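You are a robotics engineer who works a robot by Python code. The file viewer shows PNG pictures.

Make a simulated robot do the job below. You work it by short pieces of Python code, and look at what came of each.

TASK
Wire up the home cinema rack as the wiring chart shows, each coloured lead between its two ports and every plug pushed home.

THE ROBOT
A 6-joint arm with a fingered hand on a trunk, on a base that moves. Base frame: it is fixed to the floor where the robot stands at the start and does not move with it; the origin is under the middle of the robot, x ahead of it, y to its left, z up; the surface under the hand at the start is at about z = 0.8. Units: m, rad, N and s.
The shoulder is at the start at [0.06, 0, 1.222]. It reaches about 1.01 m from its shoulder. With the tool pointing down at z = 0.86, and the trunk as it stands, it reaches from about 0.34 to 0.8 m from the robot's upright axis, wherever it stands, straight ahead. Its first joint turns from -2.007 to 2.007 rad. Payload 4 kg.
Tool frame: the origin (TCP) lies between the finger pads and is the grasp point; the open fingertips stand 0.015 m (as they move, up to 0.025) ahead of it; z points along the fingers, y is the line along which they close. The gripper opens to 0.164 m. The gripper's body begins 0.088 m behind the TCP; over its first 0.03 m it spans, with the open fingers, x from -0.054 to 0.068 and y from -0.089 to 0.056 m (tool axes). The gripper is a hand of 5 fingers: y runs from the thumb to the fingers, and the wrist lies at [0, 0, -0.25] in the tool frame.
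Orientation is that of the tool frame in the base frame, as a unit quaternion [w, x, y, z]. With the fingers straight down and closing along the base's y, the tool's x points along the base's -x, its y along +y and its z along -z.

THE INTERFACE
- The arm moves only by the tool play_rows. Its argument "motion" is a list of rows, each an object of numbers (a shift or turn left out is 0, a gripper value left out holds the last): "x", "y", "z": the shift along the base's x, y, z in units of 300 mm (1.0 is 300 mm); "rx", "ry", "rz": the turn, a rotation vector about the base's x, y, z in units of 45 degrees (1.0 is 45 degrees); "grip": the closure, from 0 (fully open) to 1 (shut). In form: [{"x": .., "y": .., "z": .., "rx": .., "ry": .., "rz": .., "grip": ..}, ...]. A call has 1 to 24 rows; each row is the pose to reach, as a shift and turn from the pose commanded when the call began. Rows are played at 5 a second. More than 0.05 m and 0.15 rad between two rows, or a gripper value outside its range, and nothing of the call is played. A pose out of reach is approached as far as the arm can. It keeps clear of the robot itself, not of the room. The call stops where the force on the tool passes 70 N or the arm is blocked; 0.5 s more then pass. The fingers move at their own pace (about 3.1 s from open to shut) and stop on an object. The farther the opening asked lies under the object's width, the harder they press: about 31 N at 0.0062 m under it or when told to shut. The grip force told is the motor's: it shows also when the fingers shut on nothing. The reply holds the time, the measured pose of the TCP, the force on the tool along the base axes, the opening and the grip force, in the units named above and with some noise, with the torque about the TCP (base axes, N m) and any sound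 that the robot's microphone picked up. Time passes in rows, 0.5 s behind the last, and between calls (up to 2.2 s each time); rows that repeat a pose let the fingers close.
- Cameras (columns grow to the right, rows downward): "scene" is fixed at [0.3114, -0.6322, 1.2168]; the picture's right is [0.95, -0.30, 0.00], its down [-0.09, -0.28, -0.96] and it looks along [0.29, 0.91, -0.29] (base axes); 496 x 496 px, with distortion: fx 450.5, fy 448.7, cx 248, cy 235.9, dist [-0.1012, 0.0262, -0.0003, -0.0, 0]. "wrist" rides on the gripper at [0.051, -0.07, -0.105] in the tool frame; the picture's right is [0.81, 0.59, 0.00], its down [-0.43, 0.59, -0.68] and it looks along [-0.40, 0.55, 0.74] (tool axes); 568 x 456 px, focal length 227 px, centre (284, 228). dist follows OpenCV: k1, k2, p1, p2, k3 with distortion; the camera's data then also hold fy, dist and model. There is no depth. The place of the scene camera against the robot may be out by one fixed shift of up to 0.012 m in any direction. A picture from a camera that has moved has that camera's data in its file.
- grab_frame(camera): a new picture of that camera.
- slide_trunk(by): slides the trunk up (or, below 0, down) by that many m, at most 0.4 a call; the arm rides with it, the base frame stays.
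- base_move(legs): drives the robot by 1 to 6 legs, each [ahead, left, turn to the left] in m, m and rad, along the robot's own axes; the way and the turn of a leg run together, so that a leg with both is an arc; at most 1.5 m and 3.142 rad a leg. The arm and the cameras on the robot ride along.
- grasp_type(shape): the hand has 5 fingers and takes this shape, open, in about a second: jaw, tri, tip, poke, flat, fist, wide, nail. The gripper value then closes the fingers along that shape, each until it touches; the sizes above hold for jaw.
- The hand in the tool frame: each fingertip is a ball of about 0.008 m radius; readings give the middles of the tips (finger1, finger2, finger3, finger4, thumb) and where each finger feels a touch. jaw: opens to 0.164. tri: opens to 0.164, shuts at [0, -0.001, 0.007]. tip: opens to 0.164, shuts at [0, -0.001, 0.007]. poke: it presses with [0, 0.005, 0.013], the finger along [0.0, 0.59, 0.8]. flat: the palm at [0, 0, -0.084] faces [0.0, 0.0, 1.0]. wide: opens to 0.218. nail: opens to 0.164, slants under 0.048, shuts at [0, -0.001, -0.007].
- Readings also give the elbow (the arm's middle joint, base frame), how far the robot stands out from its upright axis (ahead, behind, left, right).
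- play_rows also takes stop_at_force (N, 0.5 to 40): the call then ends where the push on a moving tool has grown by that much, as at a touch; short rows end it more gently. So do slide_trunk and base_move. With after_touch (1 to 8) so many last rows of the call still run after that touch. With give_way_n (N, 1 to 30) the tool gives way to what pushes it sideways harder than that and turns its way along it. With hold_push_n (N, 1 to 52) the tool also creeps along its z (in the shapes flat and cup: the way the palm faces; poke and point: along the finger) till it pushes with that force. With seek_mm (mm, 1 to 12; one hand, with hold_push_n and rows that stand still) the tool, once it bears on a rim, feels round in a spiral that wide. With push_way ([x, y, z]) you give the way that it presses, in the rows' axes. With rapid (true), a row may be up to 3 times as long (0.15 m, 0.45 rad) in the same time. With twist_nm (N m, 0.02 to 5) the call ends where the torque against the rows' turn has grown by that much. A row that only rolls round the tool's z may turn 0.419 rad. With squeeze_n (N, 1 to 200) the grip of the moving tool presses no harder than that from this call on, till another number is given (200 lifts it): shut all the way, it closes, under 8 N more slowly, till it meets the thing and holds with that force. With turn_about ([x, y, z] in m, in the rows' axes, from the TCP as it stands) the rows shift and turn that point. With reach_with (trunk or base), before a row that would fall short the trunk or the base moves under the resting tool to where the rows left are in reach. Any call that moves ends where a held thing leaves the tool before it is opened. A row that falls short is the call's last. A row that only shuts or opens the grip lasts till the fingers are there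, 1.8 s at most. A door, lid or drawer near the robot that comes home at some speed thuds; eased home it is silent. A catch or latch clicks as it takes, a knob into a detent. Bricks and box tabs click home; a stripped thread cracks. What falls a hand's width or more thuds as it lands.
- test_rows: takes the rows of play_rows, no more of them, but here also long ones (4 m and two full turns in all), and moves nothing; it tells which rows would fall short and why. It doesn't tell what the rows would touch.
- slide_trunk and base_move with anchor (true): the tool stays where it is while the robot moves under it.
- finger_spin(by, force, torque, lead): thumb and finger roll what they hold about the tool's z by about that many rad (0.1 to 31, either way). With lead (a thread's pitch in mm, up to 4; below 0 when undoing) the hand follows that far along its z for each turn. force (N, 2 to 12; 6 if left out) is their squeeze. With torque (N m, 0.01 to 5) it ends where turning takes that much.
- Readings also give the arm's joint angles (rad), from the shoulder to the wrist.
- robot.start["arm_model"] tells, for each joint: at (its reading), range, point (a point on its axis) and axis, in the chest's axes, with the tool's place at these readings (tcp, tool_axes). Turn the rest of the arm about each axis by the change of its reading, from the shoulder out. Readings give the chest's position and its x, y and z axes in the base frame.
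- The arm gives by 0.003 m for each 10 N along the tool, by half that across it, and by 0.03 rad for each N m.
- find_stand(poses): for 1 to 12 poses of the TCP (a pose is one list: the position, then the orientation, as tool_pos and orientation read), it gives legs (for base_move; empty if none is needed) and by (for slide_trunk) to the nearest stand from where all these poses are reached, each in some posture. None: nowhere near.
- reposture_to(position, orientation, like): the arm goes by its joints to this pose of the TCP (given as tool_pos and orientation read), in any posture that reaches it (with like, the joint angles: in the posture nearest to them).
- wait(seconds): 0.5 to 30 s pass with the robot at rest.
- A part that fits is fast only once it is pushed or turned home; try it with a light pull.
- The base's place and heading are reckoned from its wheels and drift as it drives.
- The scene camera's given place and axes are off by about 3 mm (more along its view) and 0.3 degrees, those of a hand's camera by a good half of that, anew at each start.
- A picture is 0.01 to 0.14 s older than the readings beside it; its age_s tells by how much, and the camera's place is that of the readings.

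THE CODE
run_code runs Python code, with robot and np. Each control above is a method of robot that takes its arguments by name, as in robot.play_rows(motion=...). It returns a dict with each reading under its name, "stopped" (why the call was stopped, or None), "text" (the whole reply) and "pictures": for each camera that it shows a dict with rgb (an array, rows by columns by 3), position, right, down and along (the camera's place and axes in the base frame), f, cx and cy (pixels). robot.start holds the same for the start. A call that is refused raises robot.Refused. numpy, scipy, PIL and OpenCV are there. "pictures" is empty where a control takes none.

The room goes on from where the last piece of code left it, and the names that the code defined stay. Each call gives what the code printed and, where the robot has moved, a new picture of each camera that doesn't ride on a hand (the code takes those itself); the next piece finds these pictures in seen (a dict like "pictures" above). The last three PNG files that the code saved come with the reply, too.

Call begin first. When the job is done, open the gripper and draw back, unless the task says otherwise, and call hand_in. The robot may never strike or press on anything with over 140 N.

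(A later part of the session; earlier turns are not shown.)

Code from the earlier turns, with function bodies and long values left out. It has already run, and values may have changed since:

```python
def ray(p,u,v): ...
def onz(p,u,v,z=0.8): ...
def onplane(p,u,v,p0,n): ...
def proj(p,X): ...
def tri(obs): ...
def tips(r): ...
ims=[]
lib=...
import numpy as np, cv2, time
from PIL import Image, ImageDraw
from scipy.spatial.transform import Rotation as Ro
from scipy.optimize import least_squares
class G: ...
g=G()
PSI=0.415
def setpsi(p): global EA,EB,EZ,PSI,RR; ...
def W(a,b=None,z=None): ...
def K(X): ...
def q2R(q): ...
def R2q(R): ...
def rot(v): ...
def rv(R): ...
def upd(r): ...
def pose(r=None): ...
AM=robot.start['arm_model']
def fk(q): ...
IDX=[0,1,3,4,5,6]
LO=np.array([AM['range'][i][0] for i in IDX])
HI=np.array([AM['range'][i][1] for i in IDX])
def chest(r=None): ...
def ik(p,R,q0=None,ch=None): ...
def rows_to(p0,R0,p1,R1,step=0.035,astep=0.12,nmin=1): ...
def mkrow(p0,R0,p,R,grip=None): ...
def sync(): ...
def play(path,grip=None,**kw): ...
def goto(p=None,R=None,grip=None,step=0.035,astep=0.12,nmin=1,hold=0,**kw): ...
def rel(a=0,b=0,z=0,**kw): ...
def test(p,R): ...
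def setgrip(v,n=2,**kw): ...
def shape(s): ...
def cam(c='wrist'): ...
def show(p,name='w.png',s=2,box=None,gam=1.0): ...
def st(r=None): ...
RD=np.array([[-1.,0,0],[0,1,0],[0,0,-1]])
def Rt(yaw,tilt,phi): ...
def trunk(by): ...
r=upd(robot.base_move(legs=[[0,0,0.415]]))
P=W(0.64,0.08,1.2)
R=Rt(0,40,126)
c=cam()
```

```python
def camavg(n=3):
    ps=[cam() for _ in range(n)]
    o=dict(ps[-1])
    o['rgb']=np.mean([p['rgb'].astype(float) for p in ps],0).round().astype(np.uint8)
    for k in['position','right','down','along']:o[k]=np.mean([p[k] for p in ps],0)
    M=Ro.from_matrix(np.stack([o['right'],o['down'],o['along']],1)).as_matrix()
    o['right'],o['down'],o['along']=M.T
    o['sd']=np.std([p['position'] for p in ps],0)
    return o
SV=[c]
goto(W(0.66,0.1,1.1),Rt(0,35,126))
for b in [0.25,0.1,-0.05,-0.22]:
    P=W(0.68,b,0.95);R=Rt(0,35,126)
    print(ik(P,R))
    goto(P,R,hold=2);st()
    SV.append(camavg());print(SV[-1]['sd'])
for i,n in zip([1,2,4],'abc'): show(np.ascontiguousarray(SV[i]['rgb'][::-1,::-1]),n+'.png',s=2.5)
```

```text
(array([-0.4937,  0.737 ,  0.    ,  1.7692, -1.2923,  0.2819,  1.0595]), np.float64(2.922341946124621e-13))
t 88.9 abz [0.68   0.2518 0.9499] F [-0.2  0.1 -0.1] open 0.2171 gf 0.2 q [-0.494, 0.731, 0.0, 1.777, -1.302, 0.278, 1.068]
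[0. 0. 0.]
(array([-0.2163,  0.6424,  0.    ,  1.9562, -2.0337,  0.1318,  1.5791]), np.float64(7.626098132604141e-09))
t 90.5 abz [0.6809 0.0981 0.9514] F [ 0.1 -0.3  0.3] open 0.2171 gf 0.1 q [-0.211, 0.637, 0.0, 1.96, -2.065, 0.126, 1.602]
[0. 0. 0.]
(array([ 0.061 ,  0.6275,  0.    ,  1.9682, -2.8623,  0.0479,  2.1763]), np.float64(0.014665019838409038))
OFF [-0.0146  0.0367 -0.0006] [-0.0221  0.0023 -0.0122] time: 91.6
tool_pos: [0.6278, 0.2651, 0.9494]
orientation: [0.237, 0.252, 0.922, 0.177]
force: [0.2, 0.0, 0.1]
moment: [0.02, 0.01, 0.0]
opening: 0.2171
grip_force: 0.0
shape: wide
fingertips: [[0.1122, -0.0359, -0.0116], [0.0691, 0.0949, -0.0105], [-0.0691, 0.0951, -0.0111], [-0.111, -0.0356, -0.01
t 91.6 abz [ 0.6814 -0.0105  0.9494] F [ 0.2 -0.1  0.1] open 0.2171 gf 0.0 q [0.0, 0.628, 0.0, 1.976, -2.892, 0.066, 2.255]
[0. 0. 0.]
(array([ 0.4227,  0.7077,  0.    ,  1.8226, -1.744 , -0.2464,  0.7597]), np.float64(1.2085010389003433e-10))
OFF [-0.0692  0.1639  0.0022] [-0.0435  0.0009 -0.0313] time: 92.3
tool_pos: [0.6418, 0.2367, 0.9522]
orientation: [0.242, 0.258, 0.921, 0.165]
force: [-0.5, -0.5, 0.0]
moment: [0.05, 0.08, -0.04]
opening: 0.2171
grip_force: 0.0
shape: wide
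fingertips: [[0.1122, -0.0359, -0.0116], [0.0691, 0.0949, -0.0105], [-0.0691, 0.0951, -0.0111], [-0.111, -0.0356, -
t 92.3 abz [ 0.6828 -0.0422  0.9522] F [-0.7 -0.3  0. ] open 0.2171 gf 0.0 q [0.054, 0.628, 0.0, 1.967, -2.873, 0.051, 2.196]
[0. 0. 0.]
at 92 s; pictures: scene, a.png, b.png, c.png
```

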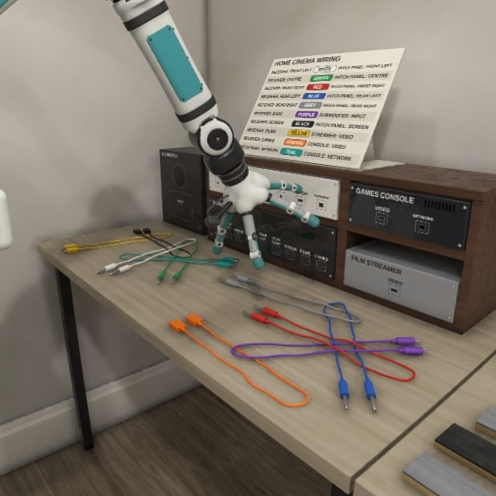

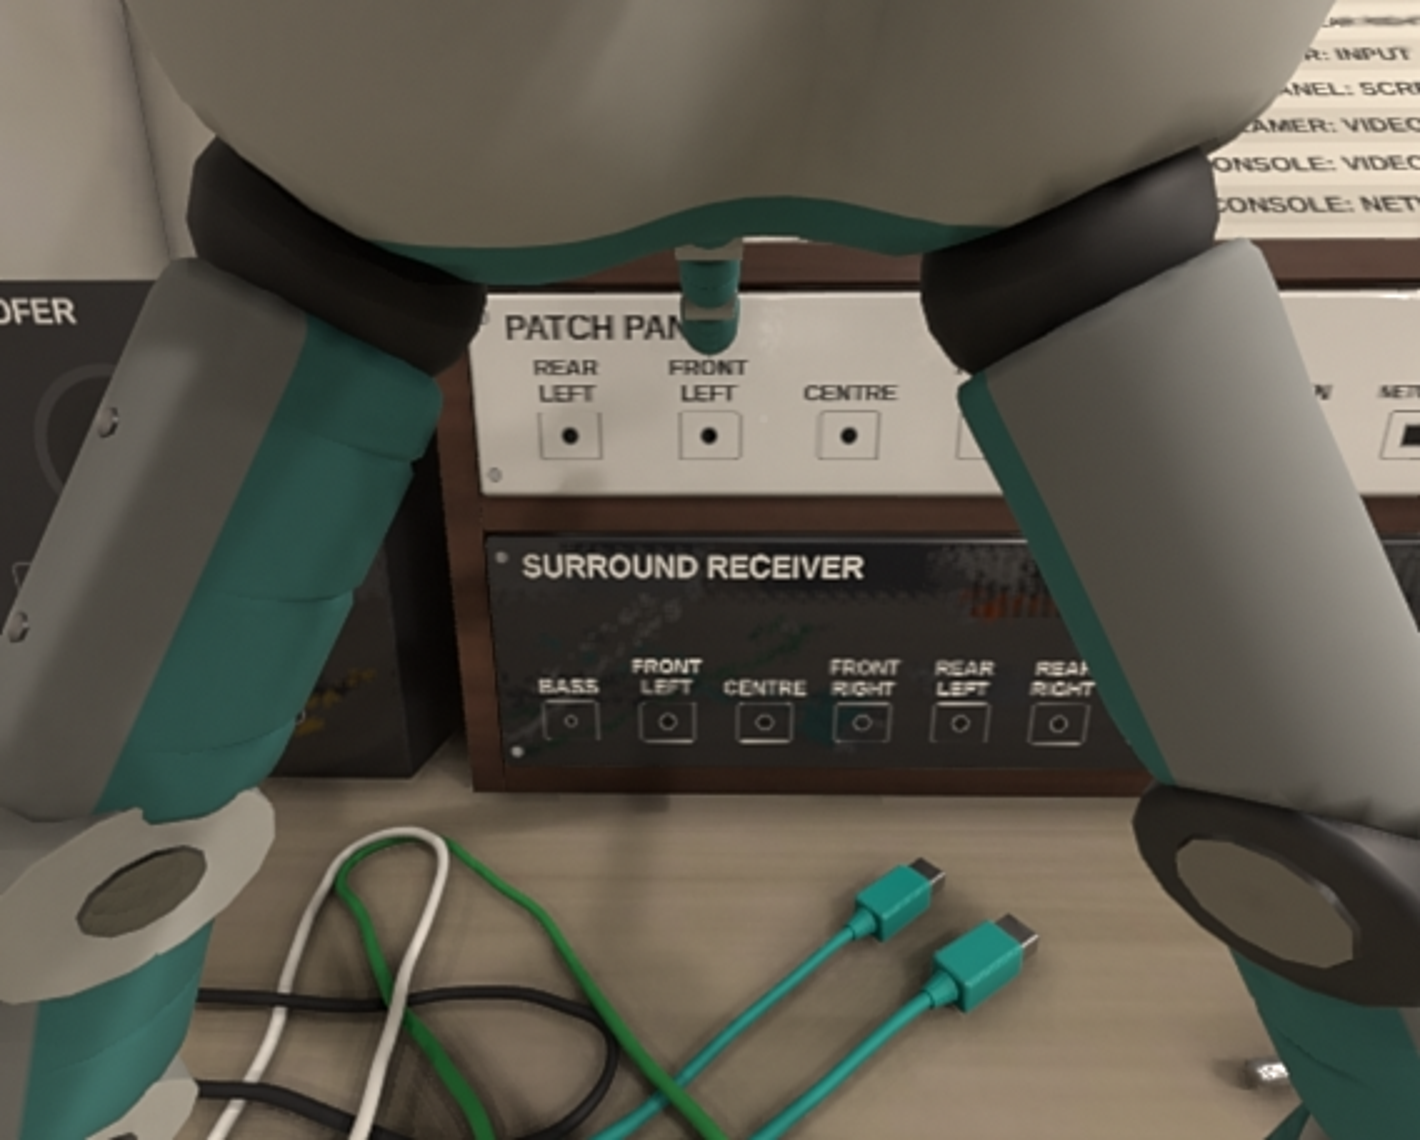

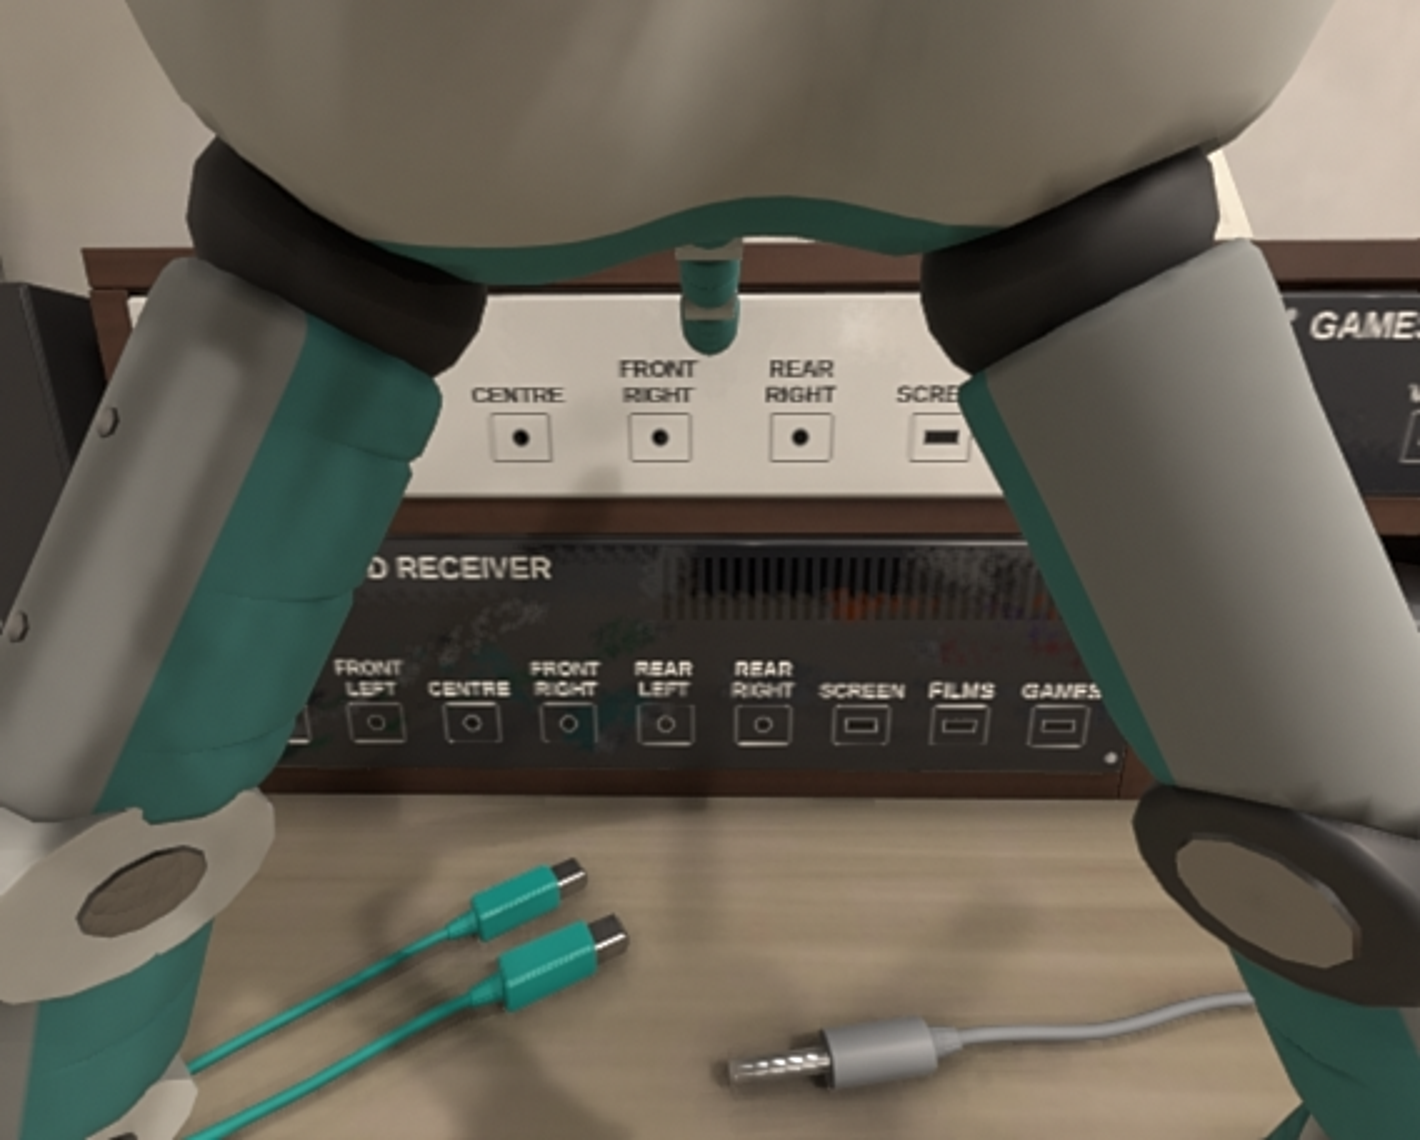

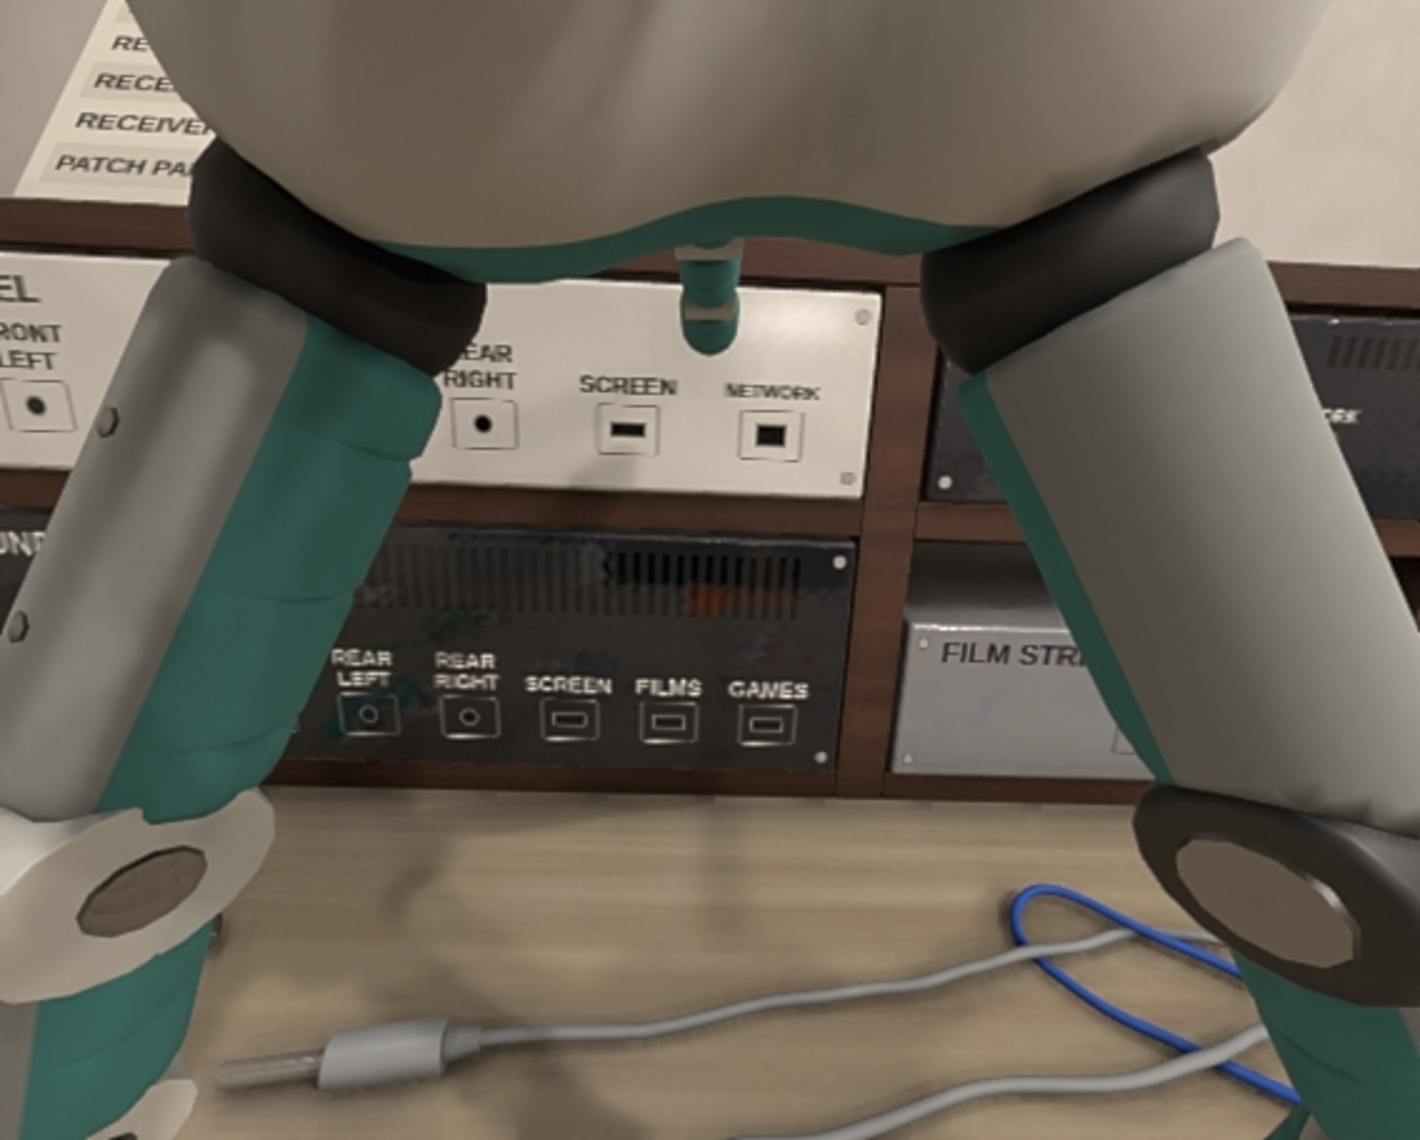

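```python
lib2=r'''
def chk(path,q0=None,ch=None,verb=False):
    q=np.array(g.last['joint angles'] if q0 is None else q0,float);worst=0;jump=0;marg=9;sing=9
    for p,R in path:
        q1,e=ik(p,R,q,ch);worst=max(worst,e);jump=max(jump,np.abs(q1-q).max());q=q1
        marg=min(marg,(q[IDX]-LO).min(),(HI-q[IDX]).min());sing=min(sing,abs(q[5]))
        if verb:print(q.round(2),round(e,4))
    return dict(err=round(worst,4),jump=round(jump,2),marg=round(marg,2),sing=round(sing,2),q=q.round(2))
def go(p=None,R=None,grip=None,step=0.035,astep=0.12,nmin=1,hold=0,**kw):
    p=g.p if p is None else np.array(p,float); R=g.R if R is None else R
    path=rows_to(g.p,g.R,p,R,step,astep,nmin)
    c=chk(rows_to(g.p,g.R,p,R))
    if c['err']>0.002 or c['jump']>0.6: raise RuntimeError('path not ok %s'%c)
    return play(path+[(p,R)]*hold,grip,**kw)
def rel(a=0,b=0,z=0,**kw): return go(g.p+W(a,b,z),**kw)
'''
open('lib.py','a').write(lib2);exec(lib2)
setgrip(0);st();print(K(g.p),rv(g.R@Rt(0,35,126).T))
sync()
P=W(0.62,0.05,1.12)
print(chk(rows_to(g.p,g.R,P,Rt(0,20,126)),verb=True))
```

```text
t 92.8 abz [ 0.6825 -0.0425  0.9521] F [-0.   0.1  0.1] open 0.2171 gf 0.1 q [0.054, 0.628, 0.0, 1.967, -2.869, 0.052, 2.19]
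[ 0.6828 -0.0422  0.9522] [-0.0435  0.0009 -0.0313]
[ 0.04  0.55  0.    2.   -2.86 -0.04  2.2 ] 0.0073
[ 0.03  0.47  0.    2.01 -2.86 -0.13  2.21] 0.0141
[ 0.02  0.4   0.    2.02 -2.86 -0.23  2.22] 0.0209
[ 0.    0.33  0.    2.02 -2.86 -0.33  2.24] 0.0275
[-0.01  0.27  0.    2.01 -2.86 -0.44  2.26] 0.0339
[-0.03  0.22  0.    1.99 -2.86 -0.55  2.29] 0.0399
{'err': np.float64(0.0399), 'jump': np.float64(0.11), 'marg': np.float64(0.0), 'sing': np.float64(0.04), 'q': array([-0.03,  0.22,  0.  ,  1.99, -2.86, -0.55,  2.29])}
at 93 s; pictures: scene
```

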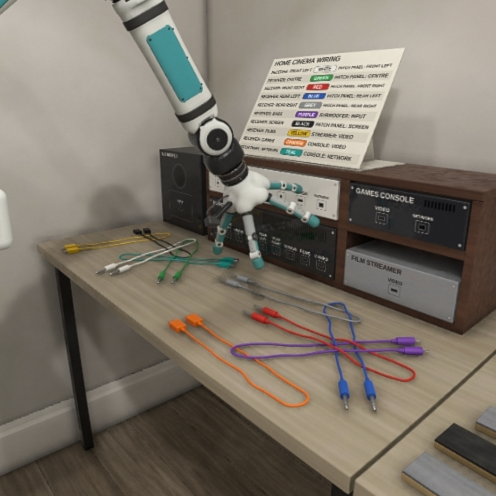

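```python
go(W(0.68,0.15,0.95),Rt(0,35,126));st()
go(W(0.60,0.15,1.22),Rt(0,25,126));st()
print(K(g.p),rv(pose()[1]@Rt(0,25,126).T))
# which trunk height suits the work?
for dz in [0,-0.1,-0.2,-0.3]:
    ch=(chest()[0]+[0,0,dz],chest()[1])
    for nm,P,R in [('pick0',W(0.55,0,0.81),Rt(0,0,126)),('pick35',W(0.6,0,0.81),Rt(0,35,126)),('low40',W(0.78,0.,0.86),Rt(0,40,126)),('hi40',W(0.78,0.,0.98),Rt(0,40,126))]:
        q,e=ik(P,R,[0,0.5,0,1.8,0,0.5,0],ch);print(dz,nm,q.round(2),round(e,3))
```

```text
t 94.5 abz [0.6779 0.1512 0.949 ] F [0.2 0.5 0.3] open 0.2171 gf 0.1 q [-0.316, 0.665, 0.0, 1.913, -1.719, 0.176, 1.346]
t 96.9 abz [0.6012 0.1508 1.2194] F [-0.5  0.   0.2] open 0.2171 gf 0.1 q [-0.342, 0.093, 0.0, 1.881, -0.199, 0.761, -0.182]
[0.6  0.15 1.22] [-0.0016  0.003   0.0032]
0 pick0 [-0.01  0.88  0.    1.86 -0.    0.4  -0.63] 0.0
0 pick35 [-0.01  0.9   0.    2.1   0.   -0.47 -0.63] 0.0
0 low40 [-0.01  1.    0.    1.6   0.01 -0.16 -0.63] 0.0
0 hi40 [-0.01  0.74  0.    1.69 -0.24  0.01 -0.39] 0.0
-0.1 pick0 [-0.01  0.64  0.    1.94 -0.    0.56 -0.63] 0.0
-0.1 pick35 [-0.01  0.61  0.    2.22  0.01 -0.3  -0.63] 0.0
-0.1 low40 [-0.01  0.78  0.    1.69  0.05 -0.03 -0.67] 0.0
-0.1 hi40 [-0.01  0.57  0.    1.69 -0.01  0.18 -0.62] 0.0
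-0.2 pick0 [-0.01  0.43  0.    1.95 -0.    0.76 -0.63] 0.0
-0.2 pick35 [-0.01  0.34  0.    2.26  0.02 -0.07 -0.65] 0.0
-0.2 low40 [-0.01  0.6   0.    1.7  -0.01  0.15 -0.62] 0.0
-0.2 hi40 [-0.01  0.43  0.    1.62 -0.    0.39 -0.62] 0.0
-0.3 pick0 [-0.01  0.27  0.    1.89 -0.    0.98 -0.63] 0.0
-0.3 pick35 [-0.01  0.11  0.    2.23 -0.01  0.19 -0.62] 0.0
-0.3 low40 [-0.01  0.45  0.    1.64 -0.    0.34 -0.62] 0.0
-0.3 hi40 [-0.01  0.35  0.    1.48 -0.    0.61 -0.63] 0.0
at 97 s; pictures: scene
```

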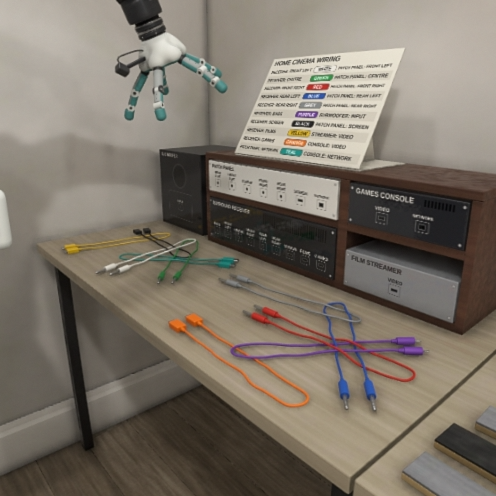

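```python
trunk(-0.15);st()
r=upd(robot.slide_trunk(by=-0.15,anchor=True));sync();st();print(r['stands out'],r['chest position'])
SV=SV[:3]
for b,yaw in [(0.45,10),(0.3,0),(0.15,0),(0.0,0),(-0.15,0),(-0.27,0)]:
    P=W(0.68,b,0.95);R=Rt(yaw,35,126)
    go(P,R,hold=2);st()
    SV.append(cam())
for i,n in zip([3,7,8],'abc'): show(np.ascontiguousarray(SV[i]['rgb'][::-1,::-1]),n+'.png',s=2.5)
```

```text
t 99.3 abz [0.6004 0.1513 1.0684] F [-0.5 -0.1  0.3] open 0.2171 gf 0.1 q [-0.342, 0.094, 0.0, 1.881, -0.201, 0.759, -0.18]
t 102.0 abz [0.6002 0.1517 1.0703] F [-0.  -0.3 -0.7] open 0.2171 gf 0.1 q [-0.342, 0.04, 0.0, 1.573, -0.152, 1.117, -0.258]
[0.712, 0.333, 0.308, 0.314] [0.0009, 0.0019, 0.9235]
t 104.8 abz [0.6791 0.4487 0.9496] F [ 0.3  0.5 -0.2] open 0.2171 gf 0.1 q [-0.735, 0.602, 0.0, 1.157, -0.401, 0.885, 0.103]
t 106.3 abz [0.6795 0.2996 0.9485] F [ 0.5 -0.7 -0. ] open 0.2171 gf 0.1 q [-0.569, 0.367, 0.0, 1.511, -0.447, 0.773, 0.175]
t 107.8 abz [0.6815 0.1506 0.949 ] F [ 0.2 -0.9  0.4] open 0.2171 gf 0.0 q [-0.312, 0.195, 0.0, 1.74, -0.288, 0.632, -0.147]
t 109.2 abz [0.6814 0.0007 0.9488] F [-0.1 -0.6  0. ] open 0.2171 gf 0.0 q [-0.005, 0.136, 0.0, 1.82, 0.014, 0.572, -0.646]
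t 110.8 abz [ 0.6792 -0.1519  0.949 ] F [ 0.  -0.6  0.5] open 0.2171 gf 0.1 q [0.302, 0.195, 0.0, 1.742, 0.309, 0.637, -1.14]
t 112.9 abz [ 0.683  -0.2717  0.9469] F [-0.1 -0.3  0.2] open 0.2171 gf 0.0 q [0.508, 0.333, 0.0, 1.56, 0.436, 0.747, -1.396]
at 113 s; pictures: scene, a.png, b.png, c.png
```

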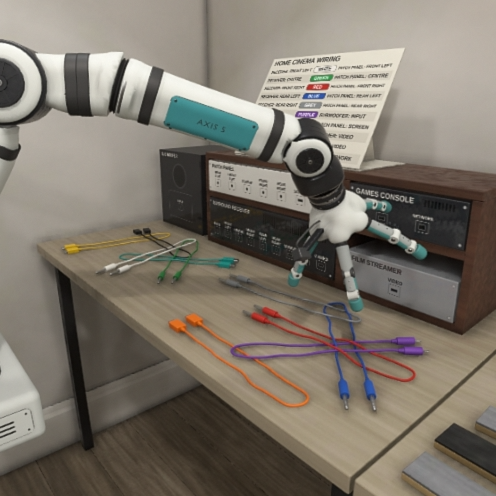

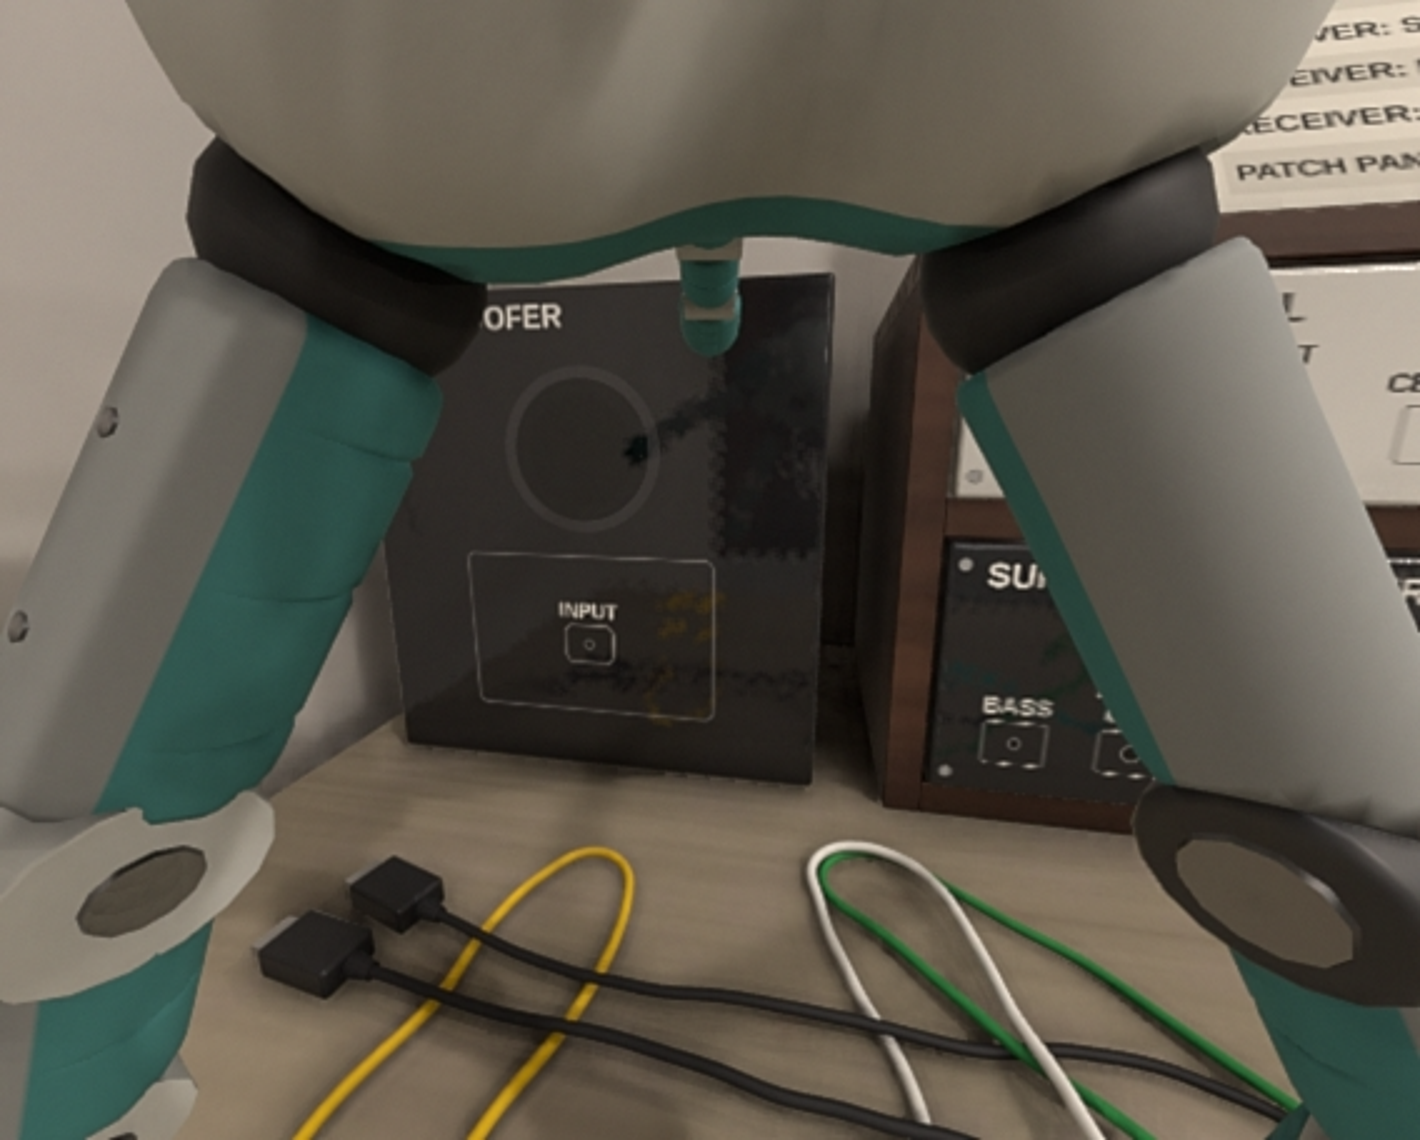

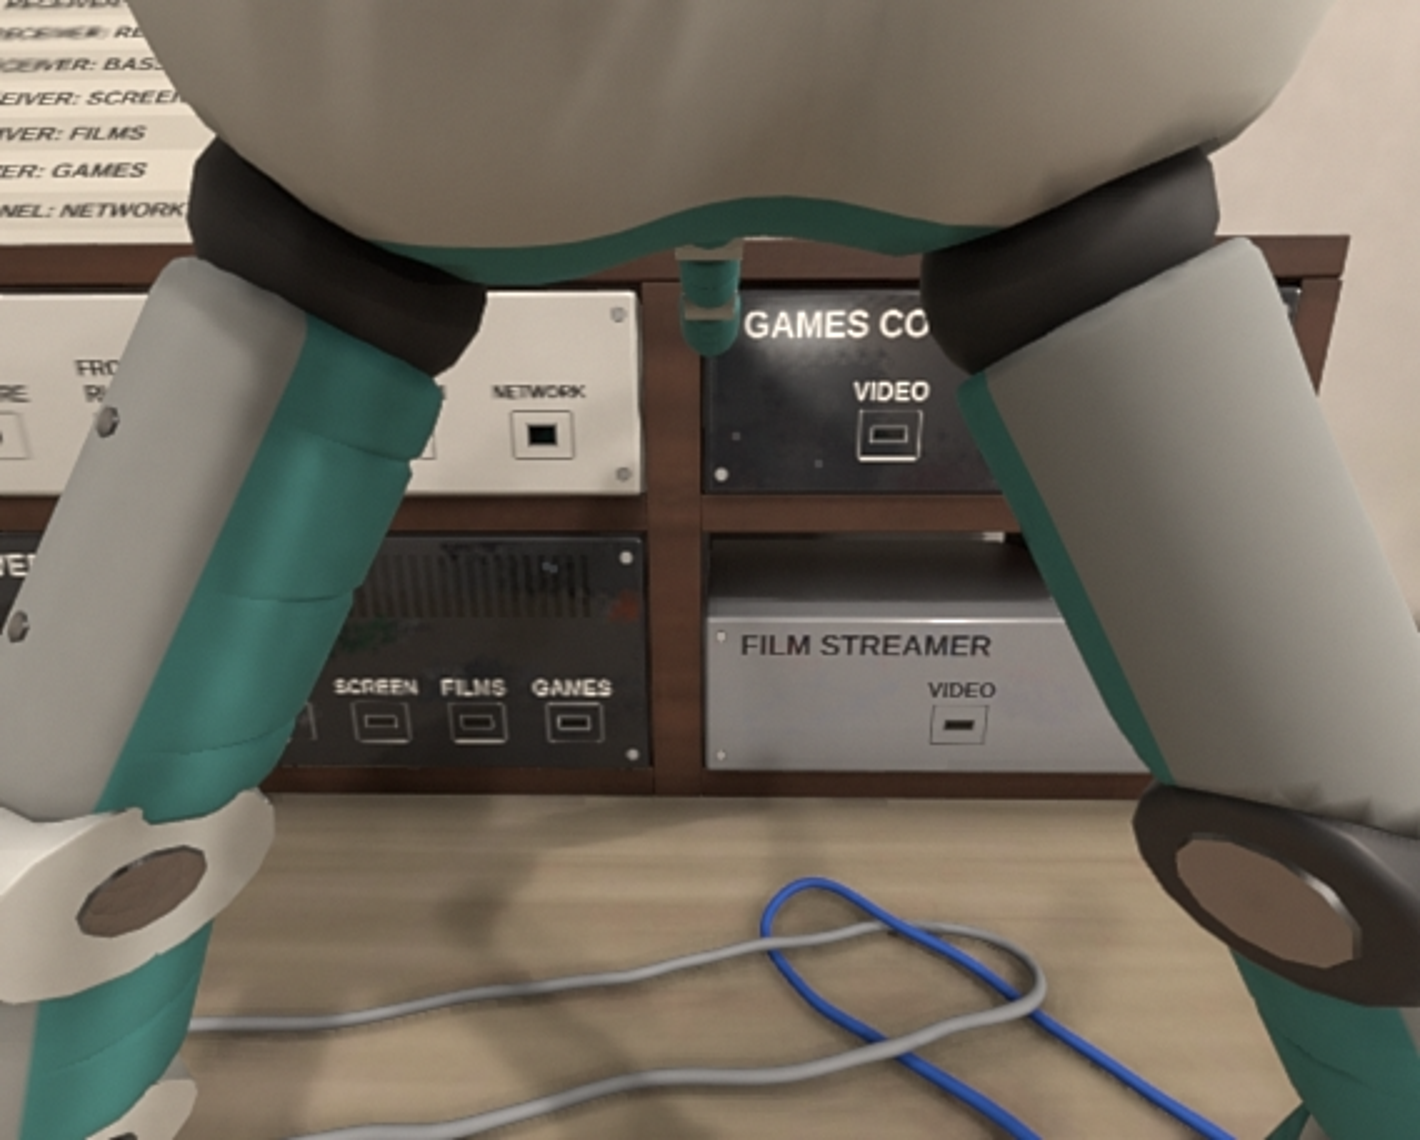

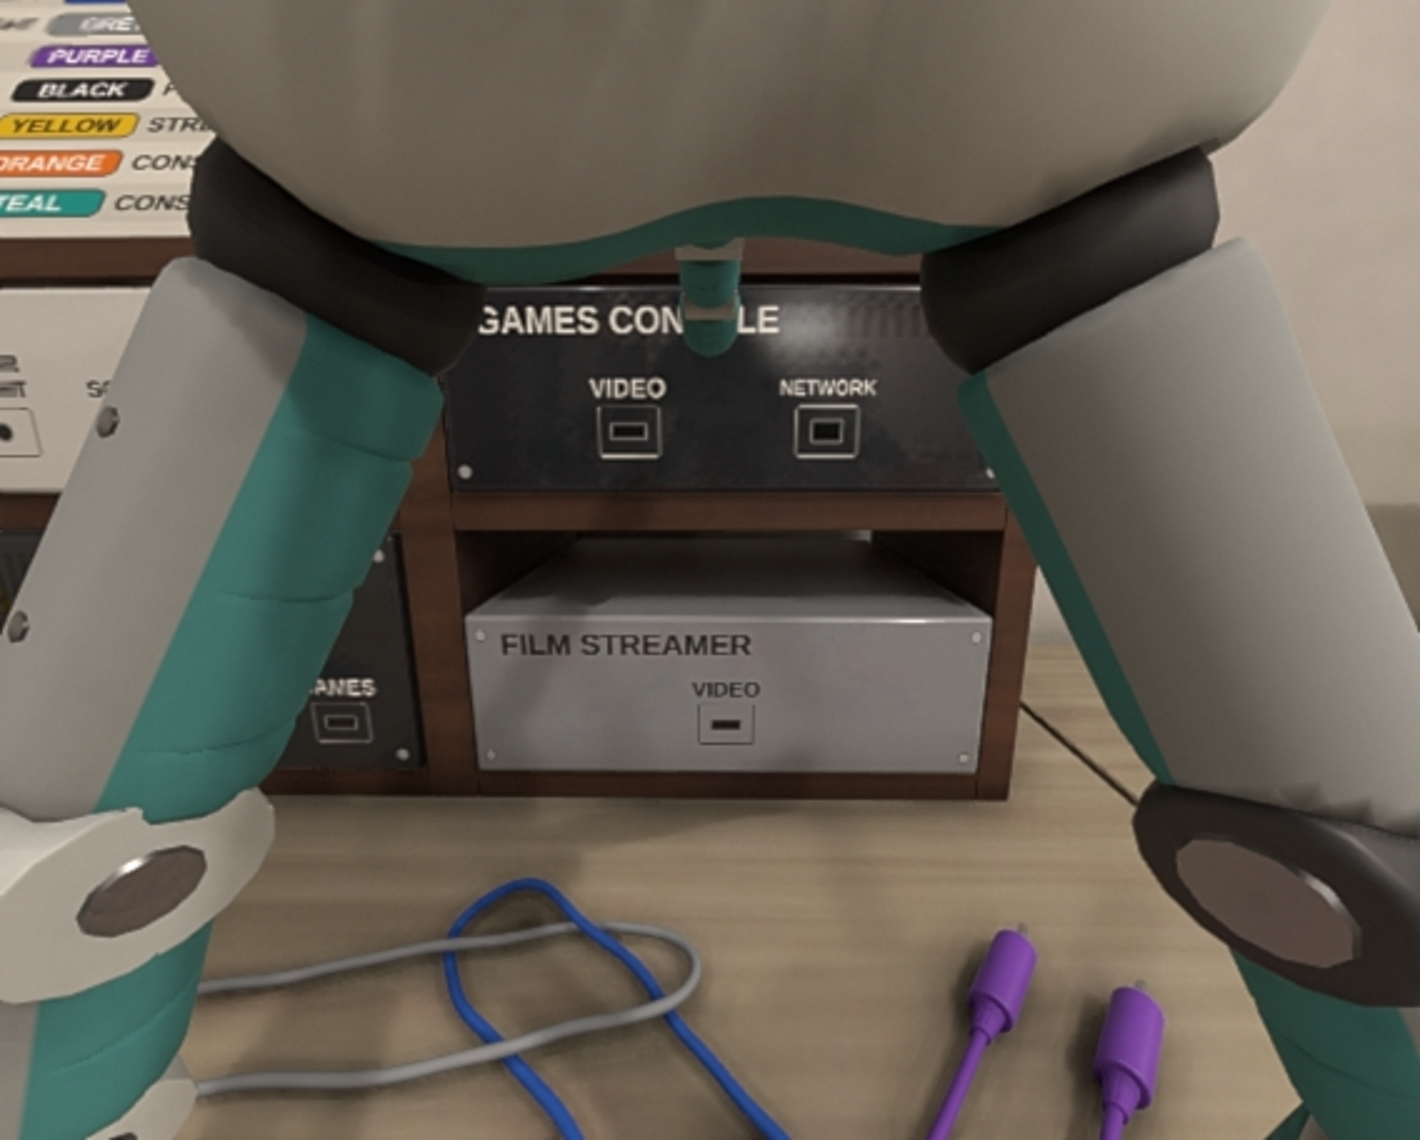

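```python
def U(u,v,s=2.5): return 568-(u+0.5)/s-0.5+0.0, 456-(v+0.5)/s-0.5
# flipped-picture pixel picks
obs={'pFL':[(0,428,886),(1,709,436)],'pC':[(0,535,887),(1,849,436),(2,521,437)],'pNET':[(0,970,890),(7,542,434)],
'rBASS':[(0,330,1095),(1,571,721),(3,1014,744)],'rGAMES':[(0,968,1103),(2,1057,726),(7,574,722),(8,341,722)],'cVID':[(7,888,434),(8,628,431)],'sVID':[(7,959,724),(8,726,724)]}
for n,o in obs.items():
    X,res=tri([(SV[i],*U(u,v)) for i,u,v in o]);print(n,K(X),res)
TV=[]
for a,b in [(0.55,-0.25),(0.55,0.0),(0.58,0.25),(0.58,0.45)]:
    go(W(a+0.06,b,0.96),Rt(0,-5,126),hold=2);st();TV.append(cam())
for i,n in zip([0,1,3],'abc'): show(np.ascontiguousarray(TV[i]['rgb'][::-1,::-1]),n+'.png',s=2.5)
```

```text
pFL [0.8227 0.2522 0.9892] [array([0.1, 0.1]), array([-0.1, -0.1])]
pC [0.821  0.187  0.9898] [array([0.1, 0.1]), array([-0.2,  0.6]), array([-0.1, -0.7])]
pNET [ 0.8177 -0.0728  0.9908] [array([-0.2,  0.2]), array([ 0.2, -0.2])]
rBASS [0.8219 0.3241 0.844 ] [array([ 0.2, -0.5]), array([-0.3, -0.3]), array([0.4, 0.7])]
rGAMES [ 0.8183 -0.0802  0.845 ] [array([-0.2,  0.3]), array([0.3, 0.4]), array([-0.1, -0.9]), array([0.3, 0.2])]
cVID [ 0.8189 -0.2329  0.9905] [array([-0. , -0.2]), array([-0. ,  0.2])]
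sVID [ 0.8184 -0.2788  0.8444] [array([-0.1, -0.4]), array([-0. ,  0.4])]
Traceback (most recent call last):
  File "code11", line 10, in <module>
    go(W(a+0.06,b,0.96),Rt(0,-5,126),hold=2);st();TV.append(cam())
    ~~^^^^^^^^^^^^^^^^^^^^^^^^^^^^^^^^^^^^^^
RuntimeError: path not ok {'err': np.float64(0.0235), 'jump': np.float64(0.14), 'marg': np.float64(0.0), 'sing': np.float64(0.88), 'q': array([ 0.4 ,  0.45,  0.  ,  1.27, -0.04,  1.41, -1.03])}
at 113 s; pictures: none, as the robot has not moved
```

```python
go(W(0.62,-0.1,0.98),Rt(0,35,126))
go(W(0.62,-0.1,0.98),Rt(0,35,40))
go(W(0.62,-0.1,0.98),Rt(0,35,-18));st()
TV=[]
for a,b in [(0.58,-0.27),(0.55,-0.03),(0.6,0.2),(0.6,0.42)]:
    go(W(a,b,0.95),Rt(0,35,-18),hold=2);st();TV.append(cam())
for i,n in zip([0,1,3],'abc'): show(TV[i],n+'.png',s=2.5)
```

```text
t 120.6 abz [ 0.6204 -0.1011  0.9791] F [-0.5 -0.1 -0.4] open 0.2171 gf 0.1 q [0.229, -0.017, 0.0, 1.92, 0.222, 0.653, 1.515]
t 122.4 abz [ 0.5791 -0.2717  0.9479] F [-0.3 -0.4  0.3] open 0.2171 gf 0.1 q [0.616, 0.099, 0.0, 1.861, 0.527, 0.733, 0.946]
t 124.2 abz [ 0.55   -0.0309  0.9498] F [0.3 0.3 0.1] open 0.2171 gf 0.0 q [0.075, -0.223, 0.0, 2.199, 0.086, 0.557, 1.744]
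t 126.4 abz [0.5997 0.1997 0.9463] F [0.4 0.4 0.1] open 0.2171 gf 0.1 q [-0.476, 0.045, 0.0, 1.929, -0.442, 0.654, 2.635]
t 128.4 abz [0.6    0.4179 0.9475] F [0.2 0.3 0.3] open 0.2171 gf 0.0 q [-0.822, 0.41, 0.0, 1.45, -0.559, 0.913, 2.965]
at 128 s; pictures: scene, a.png, b.png, c.png
```

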